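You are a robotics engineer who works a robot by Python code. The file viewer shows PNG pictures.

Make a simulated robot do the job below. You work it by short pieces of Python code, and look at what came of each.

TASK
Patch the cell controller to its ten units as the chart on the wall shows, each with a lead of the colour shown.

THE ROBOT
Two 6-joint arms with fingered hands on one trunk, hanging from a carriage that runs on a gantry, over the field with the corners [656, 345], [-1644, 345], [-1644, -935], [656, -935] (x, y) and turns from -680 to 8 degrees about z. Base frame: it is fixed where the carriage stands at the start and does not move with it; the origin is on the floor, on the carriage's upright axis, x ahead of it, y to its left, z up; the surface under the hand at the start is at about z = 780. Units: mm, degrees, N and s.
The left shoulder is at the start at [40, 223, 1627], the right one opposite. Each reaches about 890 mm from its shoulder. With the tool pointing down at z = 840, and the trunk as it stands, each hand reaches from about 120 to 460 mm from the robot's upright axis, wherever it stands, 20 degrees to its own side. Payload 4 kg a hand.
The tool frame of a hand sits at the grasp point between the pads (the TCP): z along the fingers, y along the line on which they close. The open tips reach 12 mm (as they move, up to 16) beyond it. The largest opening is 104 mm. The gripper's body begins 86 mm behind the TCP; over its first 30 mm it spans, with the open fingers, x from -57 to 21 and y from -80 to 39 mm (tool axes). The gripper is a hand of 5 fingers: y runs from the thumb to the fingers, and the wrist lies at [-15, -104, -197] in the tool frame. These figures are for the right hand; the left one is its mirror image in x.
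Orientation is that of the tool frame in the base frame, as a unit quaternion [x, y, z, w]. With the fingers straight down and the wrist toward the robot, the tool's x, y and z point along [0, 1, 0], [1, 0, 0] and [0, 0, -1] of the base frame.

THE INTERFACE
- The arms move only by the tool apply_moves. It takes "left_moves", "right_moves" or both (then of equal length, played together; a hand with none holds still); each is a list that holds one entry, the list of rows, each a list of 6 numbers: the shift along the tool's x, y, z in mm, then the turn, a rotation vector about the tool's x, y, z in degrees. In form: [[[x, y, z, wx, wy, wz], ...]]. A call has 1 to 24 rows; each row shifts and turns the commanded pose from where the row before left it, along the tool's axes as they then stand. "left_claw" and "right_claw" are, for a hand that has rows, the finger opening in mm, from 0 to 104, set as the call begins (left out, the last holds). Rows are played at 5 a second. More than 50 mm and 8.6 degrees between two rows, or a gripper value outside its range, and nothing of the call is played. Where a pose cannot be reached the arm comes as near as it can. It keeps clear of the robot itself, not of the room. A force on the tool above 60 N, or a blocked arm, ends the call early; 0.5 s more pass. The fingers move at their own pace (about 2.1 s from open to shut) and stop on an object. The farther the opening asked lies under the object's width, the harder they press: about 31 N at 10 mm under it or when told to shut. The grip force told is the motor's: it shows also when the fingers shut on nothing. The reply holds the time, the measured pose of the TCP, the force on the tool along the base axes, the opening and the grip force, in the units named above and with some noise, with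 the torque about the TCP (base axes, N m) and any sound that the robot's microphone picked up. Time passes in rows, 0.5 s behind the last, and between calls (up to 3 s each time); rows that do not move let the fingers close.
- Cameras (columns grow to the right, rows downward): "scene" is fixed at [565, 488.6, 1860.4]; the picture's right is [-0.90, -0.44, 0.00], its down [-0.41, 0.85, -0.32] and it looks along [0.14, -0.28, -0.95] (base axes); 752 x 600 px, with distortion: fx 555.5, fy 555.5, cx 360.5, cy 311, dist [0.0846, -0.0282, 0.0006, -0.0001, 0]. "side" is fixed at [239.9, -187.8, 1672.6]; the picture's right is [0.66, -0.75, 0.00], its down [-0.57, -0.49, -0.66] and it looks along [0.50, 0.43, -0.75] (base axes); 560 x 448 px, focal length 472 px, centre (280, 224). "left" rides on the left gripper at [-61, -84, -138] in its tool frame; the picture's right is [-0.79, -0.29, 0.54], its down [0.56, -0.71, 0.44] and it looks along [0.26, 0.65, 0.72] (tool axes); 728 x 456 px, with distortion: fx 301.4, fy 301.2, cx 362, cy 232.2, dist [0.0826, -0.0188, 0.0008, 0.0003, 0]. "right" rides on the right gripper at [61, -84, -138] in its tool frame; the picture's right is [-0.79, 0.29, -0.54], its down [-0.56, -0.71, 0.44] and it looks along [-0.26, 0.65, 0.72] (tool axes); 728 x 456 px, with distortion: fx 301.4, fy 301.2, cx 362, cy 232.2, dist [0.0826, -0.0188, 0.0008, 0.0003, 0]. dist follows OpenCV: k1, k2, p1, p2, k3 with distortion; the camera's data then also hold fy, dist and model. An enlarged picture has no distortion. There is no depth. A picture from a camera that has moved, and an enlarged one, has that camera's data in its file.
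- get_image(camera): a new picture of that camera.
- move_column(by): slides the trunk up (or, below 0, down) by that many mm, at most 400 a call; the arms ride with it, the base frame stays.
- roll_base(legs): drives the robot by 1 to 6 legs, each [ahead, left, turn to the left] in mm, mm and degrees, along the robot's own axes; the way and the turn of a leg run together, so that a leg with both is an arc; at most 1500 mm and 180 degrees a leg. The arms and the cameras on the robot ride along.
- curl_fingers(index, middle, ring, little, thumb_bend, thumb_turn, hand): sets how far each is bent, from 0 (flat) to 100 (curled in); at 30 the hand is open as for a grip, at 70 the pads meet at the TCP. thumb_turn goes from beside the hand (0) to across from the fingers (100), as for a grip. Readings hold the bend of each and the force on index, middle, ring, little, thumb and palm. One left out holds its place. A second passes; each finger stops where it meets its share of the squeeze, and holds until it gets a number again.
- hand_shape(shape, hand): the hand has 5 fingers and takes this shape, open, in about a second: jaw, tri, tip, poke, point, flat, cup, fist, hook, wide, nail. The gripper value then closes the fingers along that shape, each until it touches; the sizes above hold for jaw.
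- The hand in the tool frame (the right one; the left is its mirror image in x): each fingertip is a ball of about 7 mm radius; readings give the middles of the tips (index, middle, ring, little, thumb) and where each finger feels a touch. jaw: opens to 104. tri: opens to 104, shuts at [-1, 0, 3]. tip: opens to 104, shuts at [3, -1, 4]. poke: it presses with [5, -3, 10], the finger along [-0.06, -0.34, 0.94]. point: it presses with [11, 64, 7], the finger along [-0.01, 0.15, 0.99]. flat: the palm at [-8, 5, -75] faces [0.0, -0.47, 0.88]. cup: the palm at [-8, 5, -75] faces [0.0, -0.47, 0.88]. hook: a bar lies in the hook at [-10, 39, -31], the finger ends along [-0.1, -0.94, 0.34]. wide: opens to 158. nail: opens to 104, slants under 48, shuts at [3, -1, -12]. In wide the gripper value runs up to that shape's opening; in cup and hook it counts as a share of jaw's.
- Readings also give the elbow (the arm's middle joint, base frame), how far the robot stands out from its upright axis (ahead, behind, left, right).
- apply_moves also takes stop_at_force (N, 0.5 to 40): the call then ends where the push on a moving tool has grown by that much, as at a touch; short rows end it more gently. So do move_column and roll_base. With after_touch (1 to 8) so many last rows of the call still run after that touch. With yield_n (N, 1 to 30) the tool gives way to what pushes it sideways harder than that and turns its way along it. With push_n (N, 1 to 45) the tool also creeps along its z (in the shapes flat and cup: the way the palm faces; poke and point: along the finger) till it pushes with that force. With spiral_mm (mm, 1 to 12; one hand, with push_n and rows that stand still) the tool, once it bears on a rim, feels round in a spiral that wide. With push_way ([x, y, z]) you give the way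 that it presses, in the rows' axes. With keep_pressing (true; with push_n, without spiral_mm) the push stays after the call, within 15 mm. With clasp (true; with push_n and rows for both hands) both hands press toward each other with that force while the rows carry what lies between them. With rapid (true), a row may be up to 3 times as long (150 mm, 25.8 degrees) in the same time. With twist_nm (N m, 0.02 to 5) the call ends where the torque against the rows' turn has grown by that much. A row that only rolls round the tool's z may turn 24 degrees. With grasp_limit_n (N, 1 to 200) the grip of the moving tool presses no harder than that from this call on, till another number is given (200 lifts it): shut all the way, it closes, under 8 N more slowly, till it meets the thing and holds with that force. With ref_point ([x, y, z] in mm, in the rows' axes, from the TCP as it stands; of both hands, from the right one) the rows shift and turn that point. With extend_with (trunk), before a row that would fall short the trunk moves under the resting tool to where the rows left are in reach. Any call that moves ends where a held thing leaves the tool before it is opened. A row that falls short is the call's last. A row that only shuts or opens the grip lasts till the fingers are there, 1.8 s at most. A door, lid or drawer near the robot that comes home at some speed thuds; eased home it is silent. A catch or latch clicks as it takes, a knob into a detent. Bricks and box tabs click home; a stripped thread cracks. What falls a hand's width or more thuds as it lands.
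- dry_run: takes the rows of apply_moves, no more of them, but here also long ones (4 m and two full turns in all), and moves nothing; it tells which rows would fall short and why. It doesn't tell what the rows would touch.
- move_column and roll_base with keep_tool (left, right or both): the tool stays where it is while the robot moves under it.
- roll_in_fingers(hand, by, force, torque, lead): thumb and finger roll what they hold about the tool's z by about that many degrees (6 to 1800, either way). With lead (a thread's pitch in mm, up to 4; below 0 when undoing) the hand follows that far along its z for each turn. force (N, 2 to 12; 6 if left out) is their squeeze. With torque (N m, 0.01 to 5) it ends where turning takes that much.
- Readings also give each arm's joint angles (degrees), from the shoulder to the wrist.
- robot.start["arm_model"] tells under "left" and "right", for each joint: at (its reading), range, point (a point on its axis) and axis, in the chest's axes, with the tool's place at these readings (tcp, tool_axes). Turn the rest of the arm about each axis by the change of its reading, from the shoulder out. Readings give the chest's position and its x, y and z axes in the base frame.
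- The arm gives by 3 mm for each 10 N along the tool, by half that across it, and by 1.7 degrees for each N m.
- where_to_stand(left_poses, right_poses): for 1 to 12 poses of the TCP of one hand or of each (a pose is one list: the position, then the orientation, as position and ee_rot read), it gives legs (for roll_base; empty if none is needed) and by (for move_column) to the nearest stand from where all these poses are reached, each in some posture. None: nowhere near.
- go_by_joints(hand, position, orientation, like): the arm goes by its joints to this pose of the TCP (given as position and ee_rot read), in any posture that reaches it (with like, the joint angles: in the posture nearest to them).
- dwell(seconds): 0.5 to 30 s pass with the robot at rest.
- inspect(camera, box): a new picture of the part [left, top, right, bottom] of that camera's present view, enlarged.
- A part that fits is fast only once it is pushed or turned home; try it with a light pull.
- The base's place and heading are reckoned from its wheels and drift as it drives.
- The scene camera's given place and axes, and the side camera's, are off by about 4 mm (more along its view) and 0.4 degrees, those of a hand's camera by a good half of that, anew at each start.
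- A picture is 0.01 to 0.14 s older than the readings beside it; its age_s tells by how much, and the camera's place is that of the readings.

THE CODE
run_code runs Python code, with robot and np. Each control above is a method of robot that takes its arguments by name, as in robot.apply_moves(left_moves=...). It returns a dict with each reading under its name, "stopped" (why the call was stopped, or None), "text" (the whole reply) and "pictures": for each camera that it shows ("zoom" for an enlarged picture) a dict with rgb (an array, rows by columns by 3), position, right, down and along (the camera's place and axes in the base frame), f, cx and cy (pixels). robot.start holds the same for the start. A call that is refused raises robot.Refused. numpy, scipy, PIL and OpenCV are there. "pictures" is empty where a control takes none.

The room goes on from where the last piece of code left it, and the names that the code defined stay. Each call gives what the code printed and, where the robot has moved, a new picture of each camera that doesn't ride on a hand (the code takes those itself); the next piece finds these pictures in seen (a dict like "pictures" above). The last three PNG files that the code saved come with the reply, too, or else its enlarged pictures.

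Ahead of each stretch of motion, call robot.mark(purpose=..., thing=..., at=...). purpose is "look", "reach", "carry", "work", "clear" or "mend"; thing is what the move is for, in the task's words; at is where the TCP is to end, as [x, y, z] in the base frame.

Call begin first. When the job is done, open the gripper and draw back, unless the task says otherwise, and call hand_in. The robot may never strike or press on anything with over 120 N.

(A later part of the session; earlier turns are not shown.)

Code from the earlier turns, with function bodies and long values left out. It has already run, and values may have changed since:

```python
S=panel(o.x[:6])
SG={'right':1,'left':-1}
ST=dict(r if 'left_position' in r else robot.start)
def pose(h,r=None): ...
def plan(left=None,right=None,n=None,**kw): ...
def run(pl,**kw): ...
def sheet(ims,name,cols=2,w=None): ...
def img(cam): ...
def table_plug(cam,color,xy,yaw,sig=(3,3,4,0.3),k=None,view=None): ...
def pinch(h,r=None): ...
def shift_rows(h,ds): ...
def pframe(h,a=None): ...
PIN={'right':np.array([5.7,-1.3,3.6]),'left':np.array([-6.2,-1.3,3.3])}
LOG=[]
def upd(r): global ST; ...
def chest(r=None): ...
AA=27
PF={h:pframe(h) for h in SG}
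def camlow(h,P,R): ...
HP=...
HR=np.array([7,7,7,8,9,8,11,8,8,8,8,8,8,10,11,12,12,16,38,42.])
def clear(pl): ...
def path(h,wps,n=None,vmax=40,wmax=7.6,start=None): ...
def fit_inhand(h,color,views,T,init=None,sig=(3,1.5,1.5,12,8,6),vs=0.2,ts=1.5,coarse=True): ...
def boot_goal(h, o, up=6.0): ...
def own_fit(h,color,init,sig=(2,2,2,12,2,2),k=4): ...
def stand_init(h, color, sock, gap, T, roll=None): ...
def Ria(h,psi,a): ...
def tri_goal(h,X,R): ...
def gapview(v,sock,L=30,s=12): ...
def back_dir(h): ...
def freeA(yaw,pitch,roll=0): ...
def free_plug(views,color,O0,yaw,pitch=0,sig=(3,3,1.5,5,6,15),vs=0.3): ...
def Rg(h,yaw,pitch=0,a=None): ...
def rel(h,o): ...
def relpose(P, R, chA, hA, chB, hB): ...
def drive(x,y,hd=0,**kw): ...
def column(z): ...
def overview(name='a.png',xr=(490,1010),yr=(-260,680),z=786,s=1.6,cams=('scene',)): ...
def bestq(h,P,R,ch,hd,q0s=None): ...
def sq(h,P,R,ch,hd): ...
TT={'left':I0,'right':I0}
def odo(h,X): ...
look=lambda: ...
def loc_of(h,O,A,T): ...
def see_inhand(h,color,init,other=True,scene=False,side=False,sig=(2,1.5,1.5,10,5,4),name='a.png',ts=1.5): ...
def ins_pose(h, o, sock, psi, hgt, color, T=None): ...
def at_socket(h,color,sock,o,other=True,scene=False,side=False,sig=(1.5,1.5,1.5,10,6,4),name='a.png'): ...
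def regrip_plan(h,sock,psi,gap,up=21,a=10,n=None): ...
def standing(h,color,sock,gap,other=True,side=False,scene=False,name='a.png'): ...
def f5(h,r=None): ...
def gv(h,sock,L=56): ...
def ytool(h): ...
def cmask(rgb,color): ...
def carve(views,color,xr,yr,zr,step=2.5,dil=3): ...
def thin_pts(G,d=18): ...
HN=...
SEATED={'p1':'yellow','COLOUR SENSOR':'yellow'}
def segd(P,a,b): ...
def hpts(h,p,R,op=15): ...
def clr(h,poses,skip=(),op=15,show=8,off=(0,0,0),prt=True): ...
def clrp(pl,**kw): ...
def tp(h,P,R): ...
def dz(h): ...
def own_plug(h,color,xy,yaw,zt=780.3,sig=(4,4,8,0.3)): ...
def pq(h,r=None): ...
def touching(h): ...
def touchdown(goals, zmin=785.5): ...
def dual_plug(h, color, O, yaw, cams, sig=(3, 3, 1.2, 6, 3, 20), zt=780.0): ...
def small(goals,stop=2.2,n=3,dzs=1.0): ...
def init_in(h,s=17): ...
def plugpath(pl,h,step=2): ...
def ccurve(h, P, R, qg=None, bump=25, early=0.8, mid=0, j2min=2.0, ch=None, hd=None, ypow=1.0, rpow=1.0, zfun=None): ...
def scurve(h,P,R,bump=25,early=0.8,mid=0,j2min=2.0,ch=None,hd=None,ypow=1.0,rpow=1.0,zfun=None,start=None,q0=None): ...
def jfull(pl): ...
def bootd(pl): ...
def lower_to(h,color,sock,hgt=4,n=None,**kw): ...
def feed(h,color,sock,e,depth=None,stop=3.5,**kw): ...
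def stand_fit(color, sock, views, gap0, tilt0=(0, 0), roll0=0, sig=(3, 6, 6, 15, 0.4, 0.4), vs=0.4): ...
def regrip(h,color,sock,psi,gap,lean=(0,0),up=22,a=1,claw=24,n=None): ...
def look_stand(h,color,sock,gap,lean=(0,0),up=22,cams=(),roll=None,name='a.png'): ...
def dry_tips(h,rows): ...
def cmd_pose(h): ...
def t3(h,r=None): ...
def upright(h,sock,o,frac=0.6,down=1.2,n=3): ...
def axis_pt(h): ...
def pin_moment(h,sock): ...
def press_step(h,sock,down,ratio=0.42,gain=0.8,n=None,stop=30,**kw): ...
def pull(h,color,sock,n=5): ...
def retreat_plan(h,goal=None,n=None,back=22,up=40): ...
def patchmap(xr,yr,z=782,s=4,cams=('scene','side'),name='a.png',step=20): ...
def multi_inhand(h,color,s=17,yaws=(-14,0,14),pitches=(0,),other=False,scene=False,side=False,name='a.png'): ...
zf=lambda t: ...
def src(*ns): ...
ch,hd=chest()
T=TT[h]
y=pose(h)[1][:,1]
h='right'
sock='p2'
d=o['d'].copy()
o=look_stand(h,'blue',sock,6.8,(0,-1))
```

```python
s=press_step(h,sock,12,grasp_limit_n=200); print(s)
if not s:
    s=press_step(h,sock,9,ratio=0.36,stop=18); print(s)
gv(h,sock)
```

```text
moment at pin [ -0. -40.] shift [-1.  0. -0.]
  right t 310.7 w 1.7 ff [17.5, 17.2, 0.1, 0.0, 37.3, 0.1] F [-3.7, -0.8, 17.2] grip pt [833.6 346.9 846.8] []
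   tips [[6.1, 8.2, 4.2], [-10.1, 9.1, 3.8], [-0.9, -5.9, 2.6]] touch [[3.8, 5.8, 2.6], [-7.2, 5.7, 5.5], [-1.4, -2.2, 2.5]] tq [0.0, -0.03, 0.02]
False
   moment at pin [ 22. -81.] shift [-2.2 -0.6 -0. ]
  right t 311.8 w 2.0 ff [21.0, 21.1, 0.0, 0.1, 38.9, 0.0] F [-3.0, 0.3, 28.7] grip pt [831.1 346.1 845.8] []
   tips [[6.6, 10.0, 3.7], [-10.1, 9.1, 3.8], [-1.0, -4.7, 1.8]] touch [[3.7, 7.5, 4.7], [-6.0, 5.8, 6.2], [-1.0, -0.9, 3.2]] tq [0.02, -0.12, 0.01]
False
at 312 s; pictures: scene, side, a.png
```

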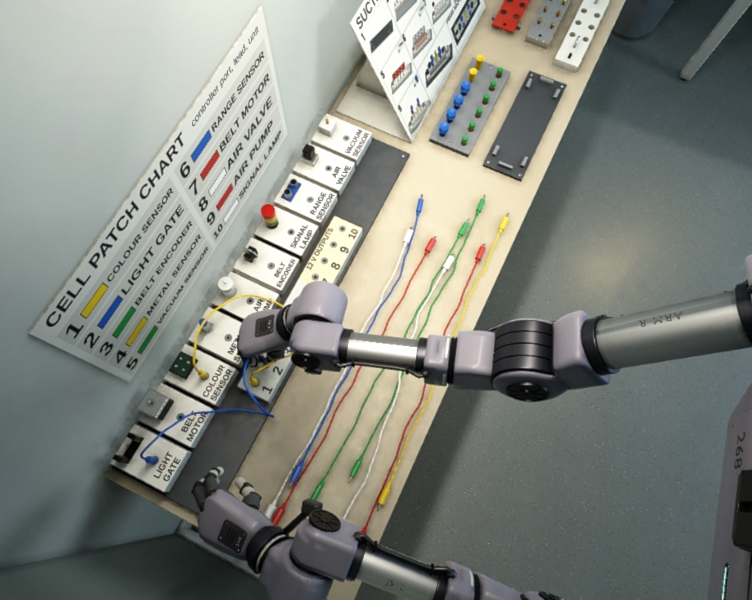

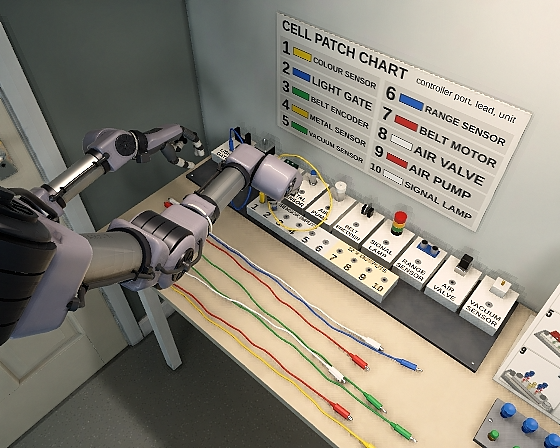

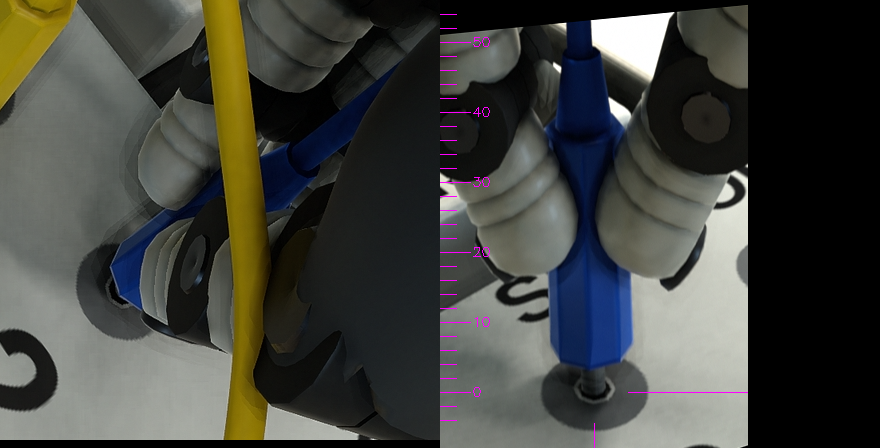

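```python
print(pin_moment(h,sock)); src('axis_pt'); o=look_stand(h,'blue',sock,6.0,(2,-1))
```

```text
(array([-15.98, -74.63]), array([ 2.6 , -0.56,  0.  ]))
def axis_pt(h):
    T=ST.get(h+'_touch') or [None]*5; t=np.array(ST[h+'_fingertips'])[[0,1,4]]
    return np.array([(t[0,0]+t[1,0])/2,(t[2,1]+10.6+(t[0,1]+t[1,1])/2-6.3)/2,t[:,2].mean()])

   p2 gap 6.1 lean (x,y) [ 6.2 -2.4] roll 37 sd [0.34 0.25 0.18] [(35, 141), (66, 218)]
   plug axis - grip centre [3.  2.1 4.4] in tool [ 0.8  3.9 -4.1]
at 312 s; pictures: a.png
```

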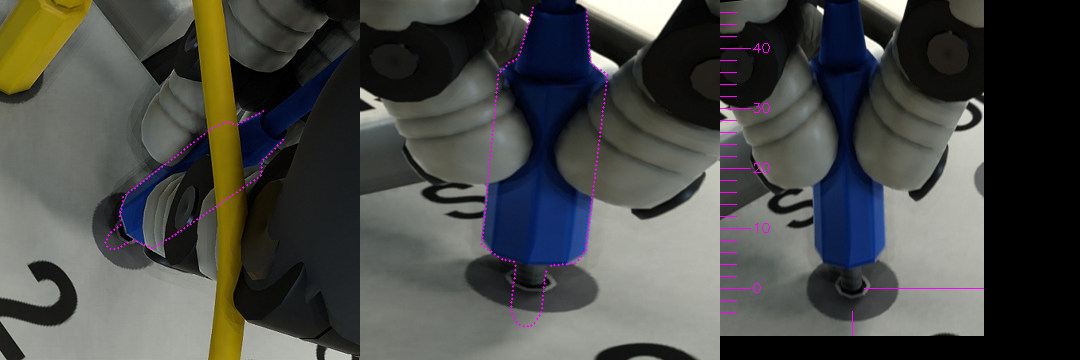

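```python
r=upd(robot.apply_moves(right_moves=shift_rows(h,[[-1.5,0.4,0]]*3))); f5(h); t3(h); print(pin_moment(h,sock)); o=look_stand(h,'blue',sock,3.0 if 'snap' not in r['text'] else 0.3,(2,-1))
```

```text
right t 312.7 w 2.2 ff [22.0, 26.4, 0.0, 0.1, 30.8, 0.1] F [5.6, 0.1, 16.3] grip pt [828.9 345.4 840.2] ['heard: snap']
   tips [[6.3, 10.7, 3.4], [-8.8, 9.7, 4.0], [-1.0, -4.7, 1.8]] touch [[4.8, 7.9, 4.1], [-6.3, 6.7, 9.3], [-0.7, -0.6, 1.9]] tq [-0.04, -0.26, -0.02]
(array([-66.7 , -35.23]), array([ 1.54, -2.92,  0.  ]))
   p2 gap 0.4 lean (x,y) [ 2.4 -2.1] roll 26 sd [0.35 0.25 0.18] [(35, 132), (46, 210)]
   plug axis - grip centre [3.6 2.8 3.5] in tool [ 1.1  4.7 -3.2]
at 313 s; pictures: scene, side, a.png
```

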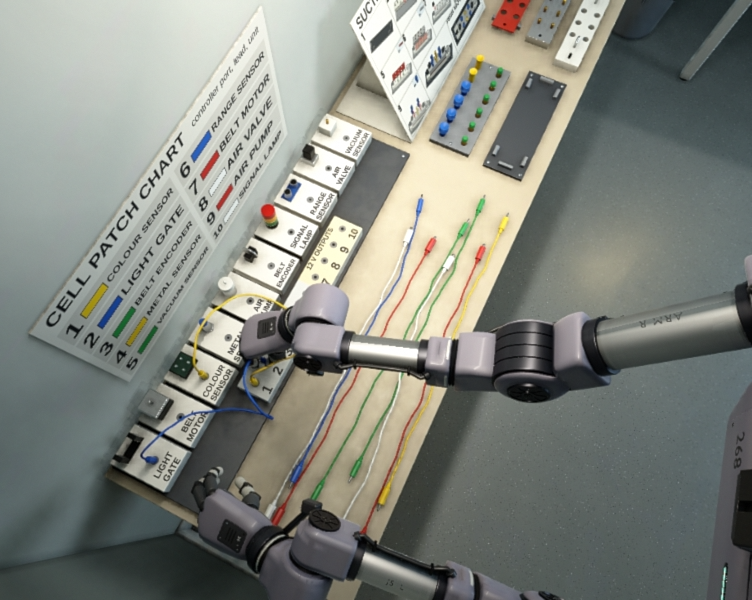

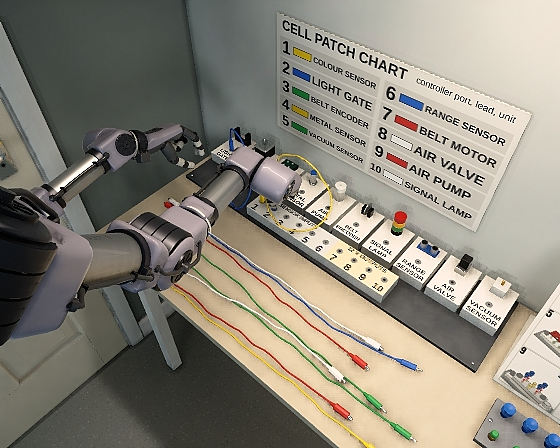

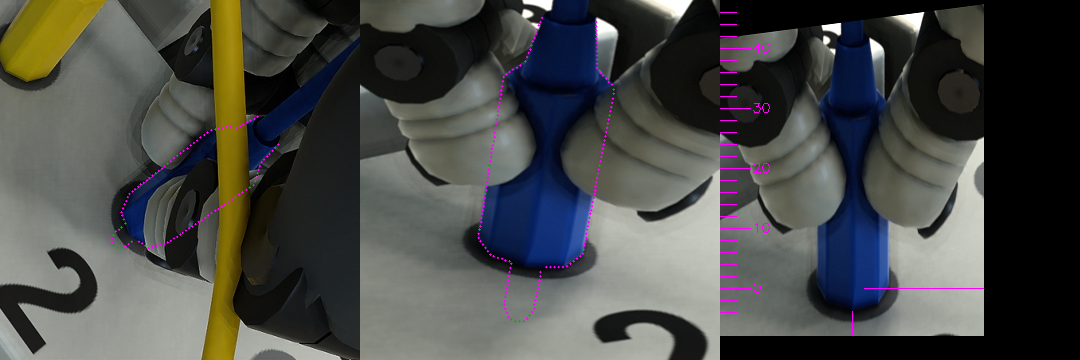

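```python
def pull(h,color,sock,n=5,ku=0.68,kl=0.24,tgt=4.0):
    F=np.array(ST[h+'_force']); f=F[2]+tgt; F[2]=0; tot=np.array([0,0,ku*f])+ytool(h)*kl*f+F*0.6
    robot.mark(purpose='work',thing='light pull on %s plug in %s'%(color,sock),at=[float(v) for v in pose(h)[0]+[0,0,2]])
    r=upd(robot.apply_moves(**{h+'_moves':shift_rows(h,[tot/n]*n)},grasp_limit_n=16)); f5(h); return r[h+'_force'][2]
print(pull(h,'blue',sock)); o=look_stand(h,'blue',sock,0.3,(0,0))
```

```text
right t 313.9 w 0.5 ff [12.2, 15.5, 0.0, 0.0, 13.4, 0.0] F [4.8, -1.5, -0.3] grip pt [827.8 344.8 841.2] []
-0.3
   p2 gap 0.3 lean (x,y) [-0.  -1.5] roll 29 sd [0.37 0.29 0.22] [(27, 123), (40, 207)]
   plug axis - grip centre [3.4 2.4 4.5] in tool [ 0.9  4.3 -4.3]
at 314 s; pictures: scene, side, a.png
```

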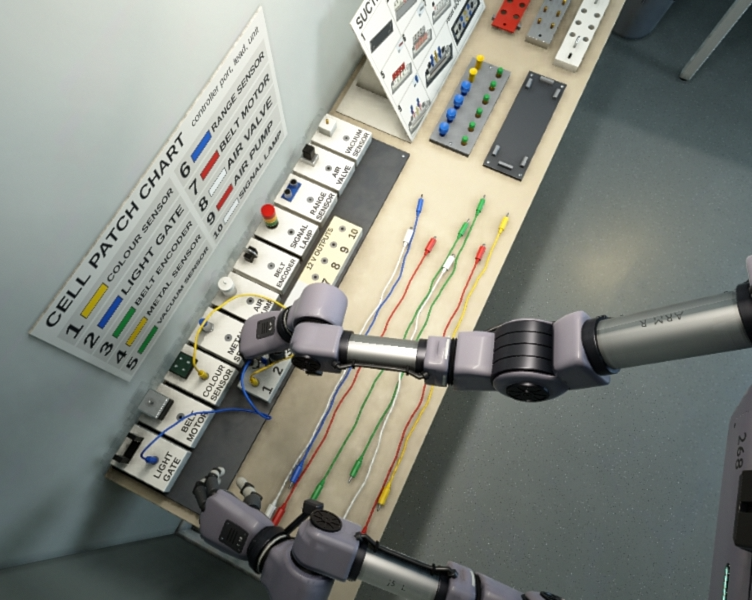

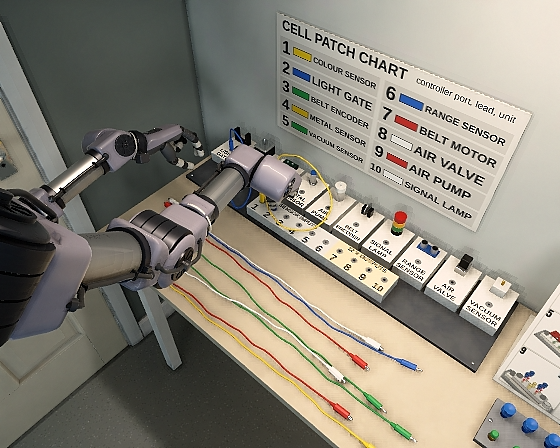

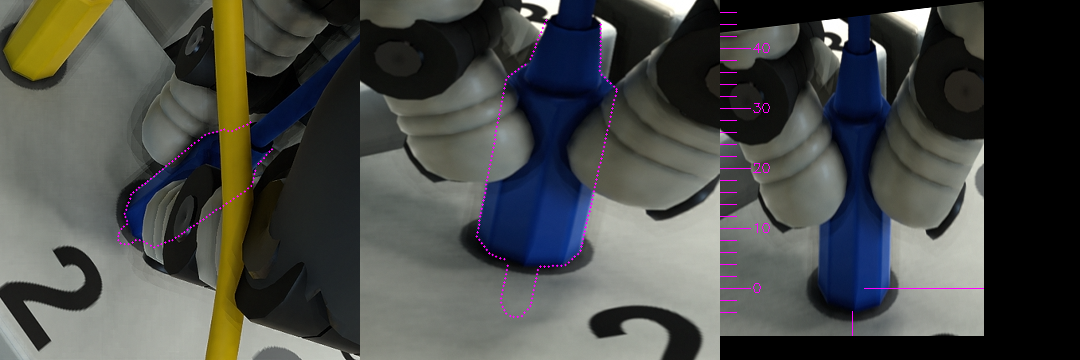

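```python
r=upd(robot.apply_moves(right_moves=shift_rows(h,[[1.4,-0.1,1.3]]*2))); f5(h); o=look_stand(h,'blue',sock,0.3,(0,0))
print(list(zip(HN,HP.tolist(),HR.tolist()))); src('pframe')
print([k for k in ST.keys()])
```

```text
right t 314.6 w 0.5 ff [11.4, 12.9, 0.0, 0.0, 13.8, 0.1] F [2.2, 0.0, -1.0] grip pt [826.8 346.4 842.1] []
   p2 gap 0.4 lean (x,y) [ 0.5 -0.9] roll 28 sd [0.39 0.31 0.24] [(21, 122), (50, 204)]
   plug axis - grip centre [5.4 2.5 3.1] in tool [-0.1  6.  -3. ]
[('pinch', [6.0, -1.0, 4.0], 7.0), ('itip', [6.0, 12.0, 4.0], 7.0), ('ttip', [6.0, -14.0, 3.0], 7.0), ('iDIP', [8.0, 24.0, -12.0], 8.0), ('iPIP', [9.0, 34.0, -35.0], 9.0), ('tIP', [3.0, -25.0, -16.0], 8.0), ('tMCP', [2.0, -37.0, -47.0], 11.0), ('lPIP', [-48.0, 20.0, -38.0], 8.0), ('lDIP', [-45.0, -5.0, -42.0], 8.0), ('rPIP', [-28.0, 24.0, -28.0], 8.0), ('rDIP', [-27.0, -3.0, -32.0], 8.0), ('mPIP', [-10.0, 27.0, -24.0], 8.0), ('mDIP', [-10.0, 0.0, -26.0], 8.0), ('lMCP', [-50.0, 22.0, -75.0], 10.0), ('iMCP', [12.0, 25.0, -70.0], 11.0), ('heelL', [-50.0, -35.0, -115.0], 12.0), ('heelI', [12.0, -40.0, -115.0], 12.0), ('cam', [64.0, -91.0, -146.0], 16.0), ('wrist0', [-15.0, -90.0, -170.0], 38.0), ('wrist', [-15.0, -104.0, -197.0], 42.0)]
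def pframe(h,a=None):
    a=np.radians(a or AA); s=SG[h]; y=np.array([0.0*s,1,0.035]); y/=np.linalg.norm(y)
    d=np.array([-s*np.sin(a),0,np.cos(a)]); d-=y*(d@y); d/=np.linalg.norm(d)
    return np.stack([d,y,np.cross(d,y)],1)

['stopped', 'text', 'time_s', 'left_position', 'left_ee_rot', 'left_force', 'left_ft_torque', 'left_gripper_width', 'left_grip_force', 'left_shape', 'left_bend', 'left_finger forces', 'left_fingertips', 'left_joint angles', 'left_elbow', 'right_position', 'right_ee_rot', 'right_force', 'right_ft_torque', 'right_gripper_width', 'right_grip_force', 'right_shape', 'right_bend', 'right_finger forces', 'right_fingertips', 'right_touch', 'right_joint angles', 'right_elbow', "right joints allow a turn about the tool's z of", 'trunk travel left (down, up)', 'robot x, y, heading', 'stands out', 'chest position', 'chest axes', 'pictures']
at 315 s; pictures: scene, side, a.png
```

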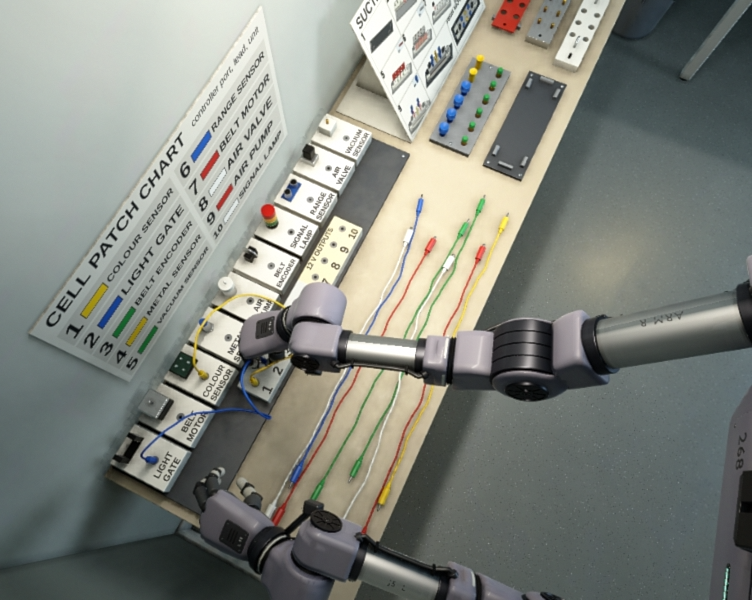

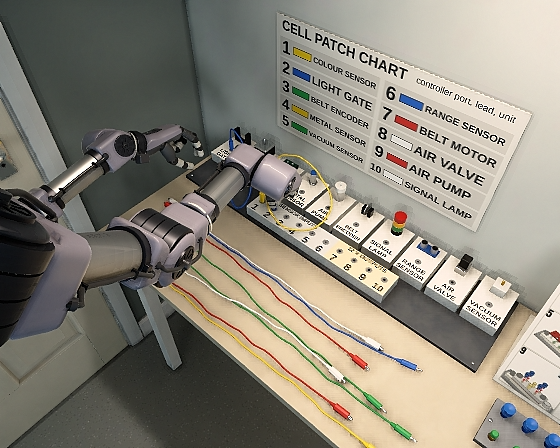

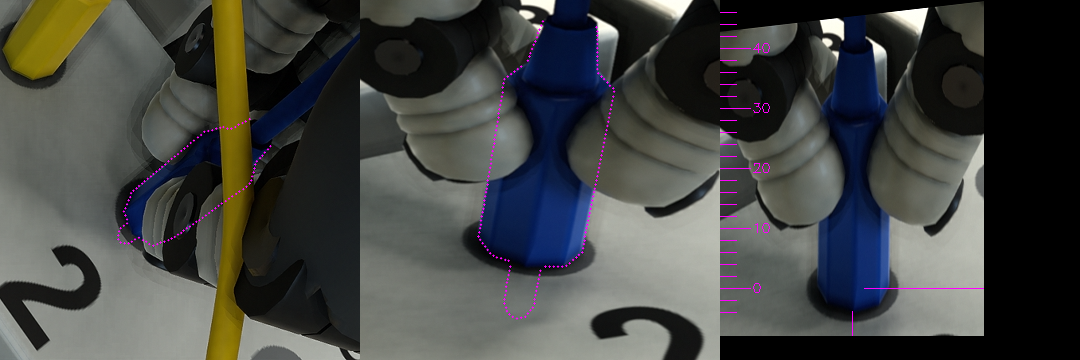

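```python
SEATED['p2']='blue'
def nb_clear(h,psi,a,side,zp=22.5,cab=44):
    R=Ria(h,psi,a); P=S['p5']+[0,0,zp]; A=hpts(h,P-R@PIN[h],R,12)[1:]; k=S['p5']+[0,40*side,0]
    D=np.minimum(segd(A,k,k+[0,0,30])-6.5,segd(A,k,k+[0,0,cab])-3)-HR[1:]; return '%3.0f %s'%(D.min(),HN[1+D.argmin()])
for h_ in ('left','right'):
    for psi in (20,30,40,50,60,70,80,90,100,110,120,130):
        print(h_,psi,'left nb:',nb_clear(h_,psi,27,1),'| with cable',nb_clear(h_,psi,27,1,cab=70),'   right nb:',nb_clear(h_,psi,27,-1),'| with cable',nb_clear(h_,psi,27,-1,cab=70))
print(set((l.get('left_shape'),l.get('right_shape')) for l in LOG))
sheet([np.zeros((8,8,3),np.uint8)],'a.png')
```

```text
left 20 left nb:   2 iDIP | with cable  -8 iPIP    right nb:  15 tIP | with cable  15 tIP
left 30 left nb:  -1 mPIP | with cable  -7 iPIP    right nb:  18 ttip | with cable  18 ttip
left 40 left nb:  -7 mPIP | with cable  -7 mPIP    right nb:  19 ttip | with cable  19 ttip
left 50 left nb:  -7 mPIP | with cable  -7 mPIP    right nb:  21 ttip | with cable  21 ttip
left 60 left nb:  -2 rPIP | with cable  -2 rPIP    right nb:  23 ttip | with cable  23 ttip
left 70 left nb:  -0 rPIP | with cable  -0 rPIP    right nb:  24 ttip | with cable  24 ttip
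left 80 left nb:   0 rDIP | with cable   0 rDIP    right nb:  26 ttip | with cable  26 ttip
left 90 left nb:  -5 rDIP | with cable  -5 rDIP    right nb:  28 ttip | with cable  28 ttip
left 100 left nb:  -4 rDIP | with cable  -4 rDIP    right nb:  26 itip | with cable  26 itip
left 110 left nb:   2 rDIP | with cable   2 rDIP    right nb:  24 itip | with cable  24 itip
left 120 left nb:   8 rDIP | with cable   5 tMCP    right nb:  22 itip | with cable  22 itip
left 130 left nb:   6 tIP | with cable  -1 tMCP    right nb:  20 itip | with cable  20 itip
right 20 left nb:  15 tIP | with cable  15 tIP    right nb:   3 iDIP | with cable  -8 iPIP
right 30 left nb:  18 ttip | with cable  18 ttip    right nb:  -1 mPIP | with cable  -7 iPIP
right 40 left nb:  19 ttip | with cable  19 ttip    right nb:  -7 mPIP | with cable  -7 mPIP
right 50 left nb:  20 ttip | with cable  20 ttip    right nb:  -7 mPIP | with cable  -7 mPIP
right 60 left nb:  22 ttip | with cable  22 ttip    right nb:  -2 rPIP | with cable  -2 rPIP
right 70 left nb:  24 ttip | with cable  24 ttip    right nb:  -0 rPIP | with cable  -0 rPIP
right 80 left nb:  26 ttip | with cable  26 ttip    right nb:   0 rDIP | with cable   0 rDIP
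right 90 left nb:  28 ttip | with cable  28 ttip    right nb:  -5 rDIP | with cable  -5 rDIP
right 100 left nb:  26 itip | with cable  26 itip    right nb:  -4 rDIP | with cable  -4 rDIP
right 110 left nb:  24 itip | with cable  24 itip    right nb:   2 rDIP | with cable   2 rDIP
right 120 left nb:  22 itip | with cable  22 itip    right nb:   8 rDIP | with cable   6 tMCP
right 130 left nb:  19 itip | with cable  19 itip    right nb:   7 tIP | with cable  -1 tMCP
{('tip', 'fingers'), ('tri', 'fingers'), ('fingers', 'fingers'), ('fingers', 'tip'), ('fingers', 'nail'), ('tri', 'tri')}
at 315 s; pictures: a.png
```

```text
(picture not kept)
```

```python
for l in LOG:
  for h_ in ('left','right'):
    p,R=pose(h_,l); P=p+R@PIN[h_]
    if P[2]<791.5 and l['time_s']>150:
        t=np.array(l[h_+'_fingertips']); T=l.get(h_+'_touch') or [None]*5; s=''
        for i in (0,4):
            w=p+R@t[i]; s+=' | z%.1f f%.1f'%(w[2],l[h_+'_finger forces'][i])
            if T[i]: s+=' '+str((R@(np.array(T[i])-t[i])).round(1).tolist())
        print('%.0f'%l['time_s'],h_[0],P.round(0)[:2],'b',l[h_+'_bend'][0],l[h_+'_bend'][4],'w',l[h_+'_gripper_width'],'Fz',l[h_+'_force'][2],s)
sheet([np.zeros((8,8,3),np.uint8)],'a.png')
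```

```text
164 l [649. 400.] b 61.0 62.0 w 21.9 Fz 0.4  | z789.6 f0.1 | z789.7 f0.9 [-3.7, -2.6, -9.9]
165 l [649. 400.] b 68.0 70.0 w 6.5 Fz 3.4  | z789.9 f5.1 [-0.4, -4.4, -1.0] | z788.0 f7.9 [-0.1, 2.9, -2.2]
214 l [755. 570.] b 63.0 64.0 w 17.5 Fz -0.3  | z790.7 f0.0 | z790.6 f0.0
216 l [748. 568.] b 63.0 64.0 w 17.5 Fz 0.0  | z790.6 f0.0 | z790.8 f0.0
216 r [743. -26.] b 63.0 65.0 w 17.5 Fz 0.2  | z788.4 f0.0 | z790.0 f0.0
217 l [752. 573.] b 63.0 64.0 w 16.8 Fz 1.7  | z788.0 f1.4 [0.6, 5.3, -7.9] | z788.2 f0.4 [-1.9, 5.2, -8.6]
217 r [746. -30.] b 63.0 65.0 w 17.2 Fz -0.5  | z789.9 f0.0 | z791.8 f0.1
218 l [752. 573.] b 63.0 63.0 w 17.3 Fz 2.1  | z788.2 f0.6 [17.6, -18.8, 2.2] | z788.6 f1.7 [-2.6, 6.3, -8.0]
218 r [748. -30.] b 63.0 64.0 w 15.5 Fz 1.5  | z786.8 f1.8 [1.6, -6.7, -8.0] | z787.2 f0.1
219 l [753. 573.] b 68.0 69.0 w 7.7 Fz 3.9  | z788.1 f2.9 [-4.9, -1.3, -0.5] | z787.6 f5.7 [0.3, 2.4, -3.7]
219 r [748. -29.] b 64.0 65.0 w 14.2 Fz 0.5  | z786.5 f1.0 [0.3, -6.0, -7.2] | z787.2 f0.1
220 l [752. 572.] b 68.0 69.0 w 7.4 Fz -0.4  | z785.4 f3.4 [-4.7, -0.9, 0.9] | z788.1 f3.3 [5.9, 0.4, -1.7]
220 r [747. -30.] b 65.0 71.0 w 6.7 Fz 0.6  | z786.3 f4.5 [-5.3, 0.5, 0.3] | z787.1 f4.9 [6.5, -0.5, -0.1]
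229 l [743. 574.] b 61.0 65.0 w 18.8 Fz 2.4  | z786.2 f0.0 | z787.9 f2.2 [-2.4, 5.8, -7.9]
229 r [745. -28.] b 62.0 63.0 w 17.3 Fz 0.8  | z787.5 f1.2 [0.8, -4.5, -7.7] | z787.6 f0.3
230 l [741. 575.] b 63.0 62.0 w 16.9 Fz 1.1  | z787.6 f0.0 | z787.6 f1.2 [-2.1, 4.9, -7.9]
230 r [745. -25.] b 64.0 65.0 w 16.5 Fz -0.2  | z789.4 f0.0 | z788.6 f0.2
231 l [741. 575.] b 71.0 70.0 w 3.4 Fz 4.8  | z790.3 f12.3 [-4.3, -0.5, -1.2] | z789.2 f13.6 [4.9, -1.3, -1.4]
231 r [745. -25.] b 63.0 65.0 w 16.9 Fz 0.0  | z788.0 f0.1 | z788.5 f0.4 [-1.0, -5.0, -8.0]
232 l [741. 575.] b 71.0 70.0 w 3.7 Fz 4.0  | z790.5 f12.4 [-3.8, 0.4, -0.7] | z789.1 f13.3 [6.1, -1.3, -2.3]
232 r [745. -25.] b 71.0 69.0 w 4.7 Fz 0.1  | z789.3 f12.9 [-3.5, -3.2, -0.4] | z790.6 f12.2 [4.8, -0.3, -3.0]
233 l [741. 574.] b 65.0 65.0 w 13.7 Fz -0.2  | z787.8 f0.1 | z789.8 f0.1
233 r [744. -26.] b 71.0 69.0 w 2.5 Fz 2.9  | z789.2 f12.5 [-3.5, -3.4, -0.6] | z791.8 f12.1 [3.5, 2.8, -2.4]
235 l [740. 574.] b 65.0 66.0 w 12.7 Fz 0.2  | z787.9 f0.0 | z790.3 f0.1
235 r [745. -27.] b 66.0 67.0 w 15.5 Fz -0.3  | z787.4 f0.0 | z790.3 f0.0
236 l [740. 574.] b 65.0 66.0 w 12.7 Fz 0.7  | z787.8 f0.0 | z788.7 f0.0
236 r [745. -27.] b 65.0 67.0 w 14.7 Fz 0.1  | z786.8 f0.1 | z788.2 f0.0
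236 l [740. 574.] b 65.0 66.0 w 12.7 Fz -0.9  | z787.8 f0.0 | z788.7 f0.1
236 r [745. -27.] b 65.0 66.0 w 12.8 Fz -0.1  | z786.8 f0.0 | z787.1 f0.0
238 l [741. 575.] b 65.0 66.0 w 12.7 Fz 1.2  | z787.1 f0.3 | z787.8 f1.3 [-2.0, 6.3, -7.4]
238 r [744. -27.] b 65.0 65.0 w 12.5 Fz 0.6  | z787.3 f0.2 | z788.9 f0.9 [-0.2, -5.4, -7.3]
239 l [740. 575.] b 69.0 65.0 w 7.0 Fz 0.4  | z787.4 f4.2 [-4.6, 2.3, -0.1] | z788.7 f4.1 [6.4, -1.2, -0.7]
239 r [743. -27.] b 65.0 65.0 w 11.1 Fz 1.4  | z787.2 f0.0 | z788.8 f0.4 [0.3, -5.9, -9.2]
240 l [740. 575.] b 69.0 64.0 w 7.0 Fz 0.4  | z787.6 f4.1 [-3.3, 1.7, -0.4] | z789.9 f4.2 [6.9, 0.2, -2.9]
240 r [743. -27.] b 70.0 63.0 w 6.6 Fz 0.3  | z788.7 f5.9 [-4.7, -0.4, -0.2] | z788.6 f6.3 [4.8, 0.7, -0.2]
286 r [757. 261.] b 63.0 65.0 w 16.7 Fz -0.7  | z789.9 f0.0 | z790.3 f0.1
287 r [756. 262.] b 63.0 63.0 w 16.7 Fz 0.9  | z787.0 f0.3 | z787.2 f0.7 [6.4, -4.9, -7.4]
289 r [756. 263.] b 67.0 69.0 w 7.7 Fz 3.1  | z788.0 f2.5 [-1.7, -5.1, -0.4] | z787.6 f5.4 [2.7, 0.9, -3.5]
293 r [681. 230.] b 64.0 71.0 w 7.6 Fz -0.9  | z786.9 f2.1 [-0.3, -5.0, 3.4] | z792.4 f2.0 [1.2, 5.8, -2.6]
294 r [681. 230.] b 64.0 62.0 w 24.3 Fz 0.0  | z787.9 f0.0 | z790.8 f0.1
295 r [683. 234.] b 64.0 61.0 w 24.3 Fz -0.3  | z788.7 f0.0 | z791.1 f0.1
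296 r [683. 234.] b 65.0 65.0 w 13.6 Fz -0.4  | z789.2 f0.1 | z790.4 f0.1
298 r [683. 234.] b 64.0 70.0 w 5.8 Fz 1.2  | z789.4 f9.1 [-1.0, -4.7, -0.9] | z789.0 f9.7 [2.2, 4.8, 0.3]
at 315 s; pictures: a.png
```

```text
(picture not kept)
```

```python
a1=patchmap((500,760),(400,650),z=785,s=3,cams=('scene',),name='a.png')
a2=patchmap((500,760),(-210,30),z=785,s=3,cams=('scene','side'),name='b.png')
mL=table_plug('scene','red',(535,563),90); mR=table_plug('scene','red',(556,-81),-87); mR2=table_plug('side','red',(556,-81),-87)
sheet(mL['ov']+mR['ov']+mR2['ov'],'c.png',3)
```

```text
scene red front [534.19 564.73 786.5 ] yaw 92.6 sd [0.2  0.63 0.37 0.3 ] [(22, 100)]
scene red front [555.26 -77.88 786.49] yaw -88.0 sd [0.16 0.36 0.45 0.3 ] [(54, 70)]
side red front [555.91 -77.09 786.49] yaw -88.1 sd [0.15 0.2  0.31 0.3 ] [(82, 93)]
at 315 s; pictures: a.png, b.png, c.png
```

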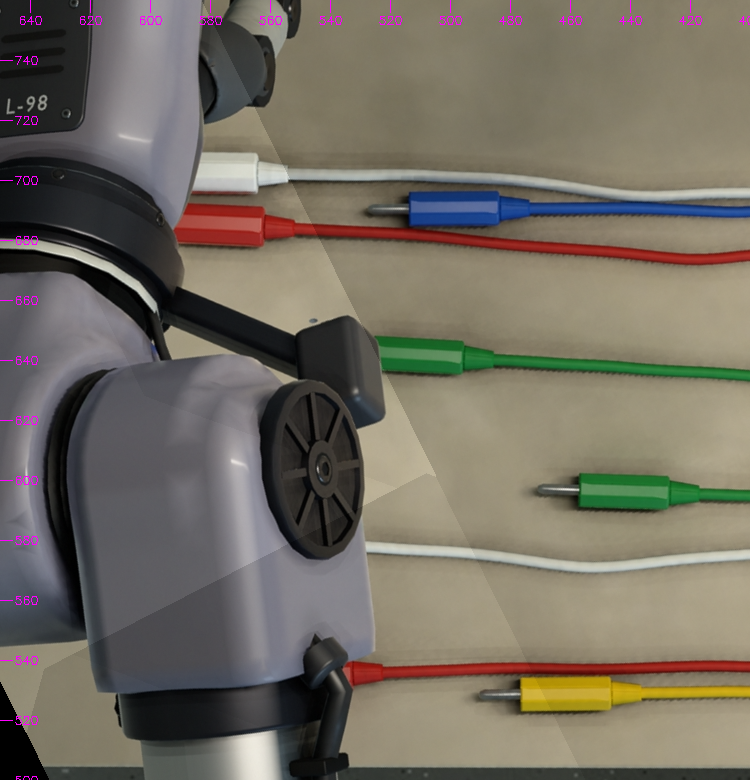

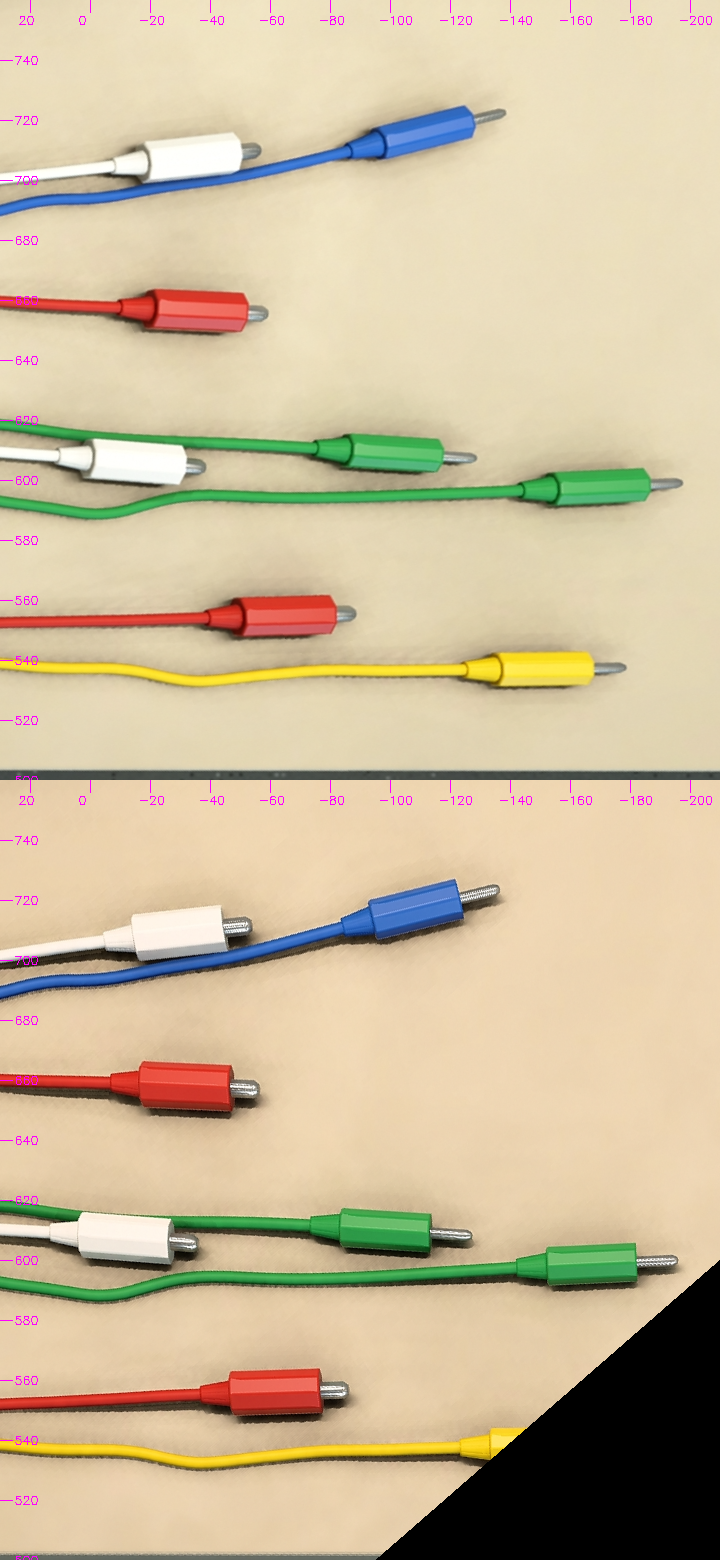

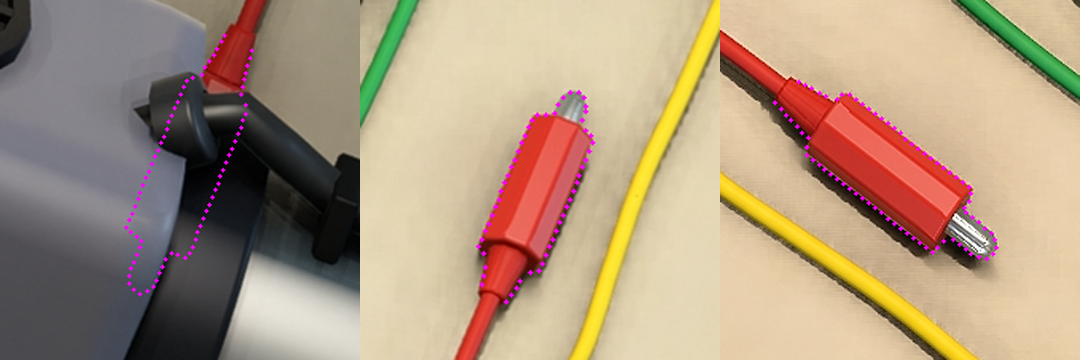

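```python
for a in (12,16,20,27):
  for bx in (40,80,120,160):
    ch=np.array([bx,243,1392.5])
    print(a,bx,'L',sq('left',[535,547,788],Rg('left',91,0,a),ch,0),' R',sq('right',[555,-61,788],Rg('right',-88,0,a),ch,0))
for a in (15,20):
  for h_,P,yw in (('left',[535,547,787],91),('right',[555,-61,787],-88)):
    R=Rg(h_,yw,0,a); clr(h_,[tp(h_,P,R)],op=15,show=12,skip=('L9l','L9r')); print(camlow(h_,np.array(P),R))
print(AA)
sheet([np.zeros((8,8,3),np.uint8)],'a.png')
```

```text
12 40 L [  23   -7    9 -119  -68   66] e0 j6  R [  28   -6    2 -122  -67   69] e2 j9
12 80 L [  10   -8   30 -118  -64   58] e0 j4  R [  12   -7   28 -120  -62   59] e0 j4
12 120 L [   2   -8   41 -118  -63   56] e0 j3  R [   4   -7   39 -120  -61   56] e0 j4
12 160 L [  -5   -9   49 -119  -62   55] e0 j3  R [  -4   -8   48 -120  -60   56] e0 j4
16 40 L [  17   -7   23 -115  -62   60] e0 j4  R [  20   -6   19 -118  -60   62] e0 j5
16 80 L [   7   -8   37 -114  -60   55] e0 j3  R [   9   -7   35 -116  -58   56] e0 j4
16 120 L [  -1   -8   47 -115  -59   54] e0 j3  R [   1   -8   45 -116  -56   54] e0 j4
16 160 L [  -7   -9   54 -115  -58   54] e0 j3  R [  -6   -8   52 -117  -56   54] e0 j4
20 40 L [  14   -7   31 -111  -57   56] e0 j4  R [  16   -7   28 -113  -55   58] e0 j5
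20 80 L [   5   -8   43 -110  -56   53] e0 j3  R [   7   -7   41 -112  -54   54] e0 j4
20 120 L [  -2   -9   51 -111  -55   52] e0 j3  R [  -1   -8   50 -112  -53   52] e0 j4
20 160 L [  -9   -9   58 -112  -55   52] e0 j2  R [  -7   -8   57 -113  -52   52] e0 j3
27 40 L [  10   -8   42 -103  -51   51] e0 j4  R [  12   -7   39 -105  -48   52] e0 j5
27 80 L [   2   -8   51 -103  -50   49] e0 j3  R [   4   -7   49 -104  -47   49] e0 j4
27 120 L [  -5   -9   59 -103  -50   48] e0 j3  R [  -3   -8   57 -104  -47   48] e0 j4
27 160 L [ -12   -9   65 -105  -49   49] e0 j2  R [ -10   -8   63 -105  -46   48] e0 j3
   left clear: table/ttip 0 @0
(array([442.72, 389.43, 769.11]), np.float64(753.7488189105261))
   right clear: table/ttip -0 @0, L8r/iPIP 4 @0
(array([454.58,  91.95, 768.71]), np.float64(753.3435183399401))
   left clear: table/ttip 0 @0
(array([442.74, 388.46, 782.78]), np.float64(768.43966638614))
   right clear: table/ttip -0 @0, L8r/iPIP 6 @0
(array([454.54,  92.94, 782.41]), np.float64(768.0724524282745))
27
at 315 s; pictures: a.png
```

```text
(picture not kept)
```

```python
def setA(a,hs=('left','right')):
    for h_ in hs: PF[h_]=pframe(h_,a)
setA(17)
stand=np.array([100,243,1392.5]); ch,hd=chest()
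PK={'left':(np.array([534.8,546.5]),91.5),'right':(np.array([555.0,-59.5]),-88.0)}
G={h_:relpose(np.r_[PK[h_][0],862],Rg(h_,PK[h_][1],0),stand,0,ch,hd) for h_ in PK}
print({k:v[0] for k,v in G.items()})
h='right'; b=back_dir(h); P=pinch(h); p0,R=pose(h); y_=ytool(h)
w=[(P+b*8+[0,0,22]+y_*4,R),(P+b*30+[0,0,70]+y_*6,R)]
w+=scurve(h,*G[h],bump=38,early=0.9,start=w[-1])[1:]
plR=plan(right=w); N=len(plR['right'])+2
pl={'right':[(p0+y_*1.5,R),(p0+y_*3,R)]+plR['right'],'left':path('left',ccurve('left',*G['left'],qg=[3,-8,0,42,-114,-60,55],bump=15),n=N)}
jfull(pl); clrp(pl,skip=('p2',),show=25); clear(pl)
print(np.array([p+R_@PIN['right'] for p,R_ in pl['right']]).round(0).tolist())
print(np.array([p+R_@PIN['left'] for p,R_ in pl['left']]).round(0).tolist())
sheet([img('left'),img('right')],'a.png')
```

```text
{'left': array([564.58, 693.63, 861.4 ]), 'right': array([663.51,  95.42, 861.4 ])}
!! end pose left err 0.0 j2m 0.1
  right 17 rows; end q [  -3.  -10.   65. -107.  -51.   36.] j2 margin 1.2 err 0.0 min|q6| 43 max joint step 16 row max 41 mm 7.1 deg
  left 17 rows; end q [  -5.  -11.   67. -106.  -54.   36.] j2 margin 0.1 err 0.0 min|q6| 36 max joint step 12 row max 26 mm 6.4 deg
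   right clear: ctrl/ttip 14 @0, p1/itip 14 @1
   left clear: >25
  right lowest 832 lowest over panel 835 max x 897 y 72..379
  left lowest 833 lowest over panel 9999 max x 787 y 455..757
  hands apart 159; pinch distance max 661
[[824.0, 354.0, 843.0], [825.0, 354.0, 843.0], [828.0, 349.0, 860.0], [839.0, 338.0, 899.0], [837.0, 317.0, 918.0], [823.0, 282.0, 924.0], [814.0, 246.0, 927.0], [804.0, 210.0, 930.0], [792.0, 175.0, 930.0], [778.0, 144.0, 929.0], [762.0, 119.0, 924.0], [746.0, 99.0, 917.0], [730.0, 87.0, 907.0], [712.0, 82.0, 895.0], [693.0, 82.0, 882.0], [674.0, 86.0, 868.0], [664.0, 95.0, 861.0]]
[[761.0, 548.0, 908.0], [748.0, 567.0, 909.0], [734.0, 589.0, 909.0], [720.0, 612.0, 909.0], [706.0, 634.0, 908.0], [692.0, 655.0, 906.0], [678.0, 675.0, 904.0], [664.0, 693.0, 901.0], [651.0, 708.0, 898.0], [638.0, 720.0, 894.0], [625.0, 728.0, 889.0], [613.0, 733.0, 885.0], [601.0, 733.0, 880.0], [590.0, 730.0, 875.0], [579.0, 718.0, 870.0], [569.0, 702.0, 864.0], [565.0, 694.0, 861.0]]
at 315 s; pictures: a.png
```

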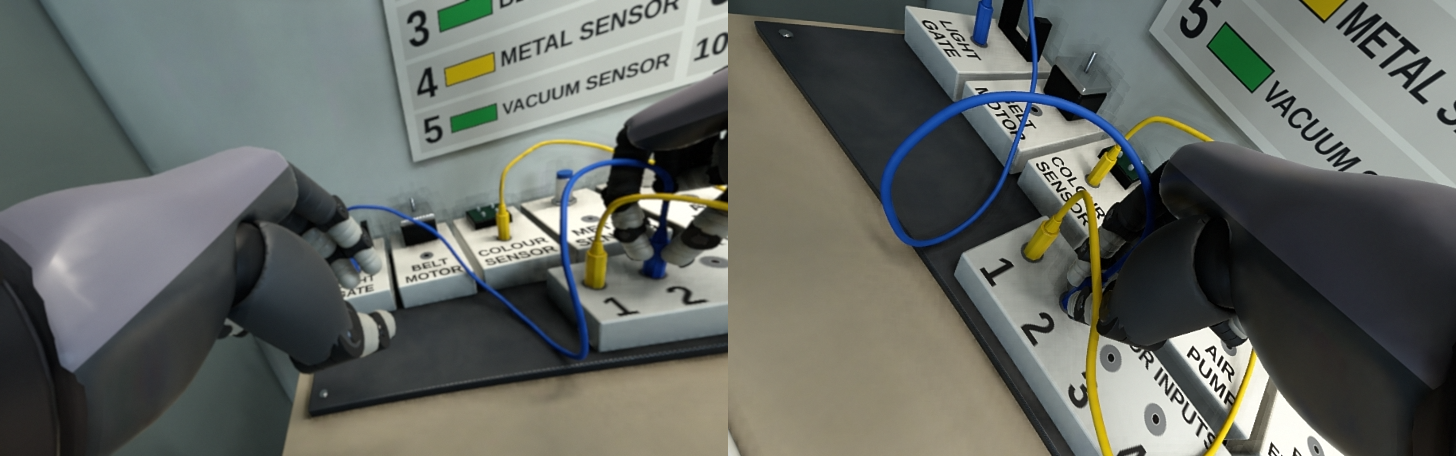

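```python
G={h_:relpose(np.r_[PK[h_][0],850]+[0,-12*SG[h_],0],Rg(h_,PK[h_][1]+10*SG[h_],8),stand,0,ch,hd) for h_ in PK}
for h_ in G: print(sq(h_,*G[h_],ch,hd))
w=[(P+b*8+[0,0,22]+y_*4,R),(P+b*30+[0,0,70]+y_*6,R)]
w+=scurve(h,*G[h],bump=42,early=0.9,start=w[-1])[1:]
plR=plan(right=w); N=len(plR['right'])+2
pl={'right':[(p0+y_*1.5,R),(p0+y_*3,R)]+plR['right'],'left':path('left',ccurve('left',*G['left'],qg=[3,-8,0,42,-104,-60,55],bump=10),n=N)}
jfull(pl); clrp(pl,skip=('p2',),show=25); clear(pl)
print(np.array([p+R_@PIN['right'] for p,R_ in pl['right']]).round(0).tolist())
print(np.array([p+R_@PIN['left'] for p,R_ in pl['left']]).round(0).tolist())
sheet([np.zeros((8,8,3),np.uint8)],'a.png')
```

```text
[-11  -7  76 -98 -39  32] e0 j4
[ -9  -6  74 -98 -36  32] e0 j5
  right 15 rows; end q [ -9.  -6.  74. -98. -36.  32.] j2 margin 1.9 err 0.0 min|q6| 34 max joint step 23 row max 43 mm 7.6 deg
  left 15 rows; end q [-11.  -7.  76. -98. -39.  32.] j2 margin 2.2 err 0.0 min|q6| 35 max joint step 12 row max 28 mm 6.6 deg
   right clear: ctrl/ttip 14 @0, p1/itip 14 @1
   left clear: >25
  right lowest 835 lowest over panel 835 max x 898 y 73..379
  left lowest 842 lowest over panel 9999 max x 786 y 492..738
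  hands apart 170; pinch distance max 629
[[824.0, 354.0, 843.0], [825.0, 354.0, 843.0], [829.0, 349.0, 861.0], [840.0, 337.0, 901.0], [832.0, 311.0, 920.0], [819.0, 273.0, 926.0], [808.0, 235.0, 929.0], [795.0, 198.0, 930.0], [777.0, 163.0, 928.0], [759.0, 134.0, 921.0], [739.0, 113.0, 910.0], [719.0, 99.0, 895.0], [697.0, 96.0, 878.0], [675.0, 96.0, 859.0], [665.0, 84.0, 849.0]]
[[760.0, 550.0, 906.0], [745.0, 571.0, 905.0], [730.0, 594.0, 904.0], [714.0, 617.0, 901.0], [698.0, 639.0, 898.0], [683.0, 660.0, 895.0], [667.0, 677.0, 891.0], [652.0, 692.0, 886.0], [638.0, 702.0, 881.0], [624.0, 710.0, 876.0], [610.0, 713.0, 870.0], [596.0, 711.0, 865.0], [584.0, 705.0, 859.0], [571.0, 698.0, 852.0], [563.0, 706.0, 849.0]]
at 315 s; pictures: a.png
```

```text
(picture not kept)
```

```python
G={h_:relpose(np.r_[PK[h_][0],850],Rg(h_,PK[h_][1]+10*SG[h_],8),stand,0,ch,hd) for h_ in PK}
w=[(P+b*8+[0,0,22]+y_*4,R),(P+b*30+[0,0,70]+y_*6,R)]
w+=scurve(h,*G[h],bump=42,early=0.9,start=w[-1])[1:]
plR=plan(right=w,n=14); N=len(plR['right'])+2
pl={'right':[(p0+y_*1.5,R),(p0+y_*3,R)]+plR['right'],'left':path('left',ccurve('left',*G['left'],qg=[3,-8,0,42,-104,-60,55],bump=10),n=N)}
jfull(pl)
robot.mark(purpose='clear',thing='blue plug in port 2',at=[float(v) for v in pl['right'][-1][0]])
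r=run(pl,right_claw=22,left_claw=22,grasp_limit_n=200); f5('right'); f5('left')
if not r['stopped']:
    robot.mark(purpose='reach',thing='red lead for port 9 and AIR PUMP',at=[555.,-60.,850.])
    r=drive(100,243,0); print(chest(),r['stopped'])
sheet([img('left'),img('right')],'a.png')
```

```text
right 16 rows; end q [ -9.  -8.  74. -99. -36.  32.] j2 margin 1.8 err 0.0 min|q6| 35 max joint step 22 row max 40 mm 7.0 deg
  left 16 rows; end q [-11.  -9.  75. -99. -39.  33.] j2 margin 2.2 err 0.0 min|q6| 35 max joint step 11 row max 26 mm 6.1 deg
  right t 318.3 w 25.3 ff [0.0, 0.0, 0.0, 0.0, 0.1, 0.0] F [0.3, -0.5, 1.1] grip pt [667.6  92.3 856.9] []
  left t 318.3 w 23.1 ff [0.1, 0.0, 0.0, 0.0, 0.0, 0.1] F [0.6, 0.5, 0.7] grip pt [565.1 697.2 855.4] []
(array([ 101.4,  243.9, 1391.7]), 0.14896869105850194) None
at 320 s; pictures: scene, side, a.png
```

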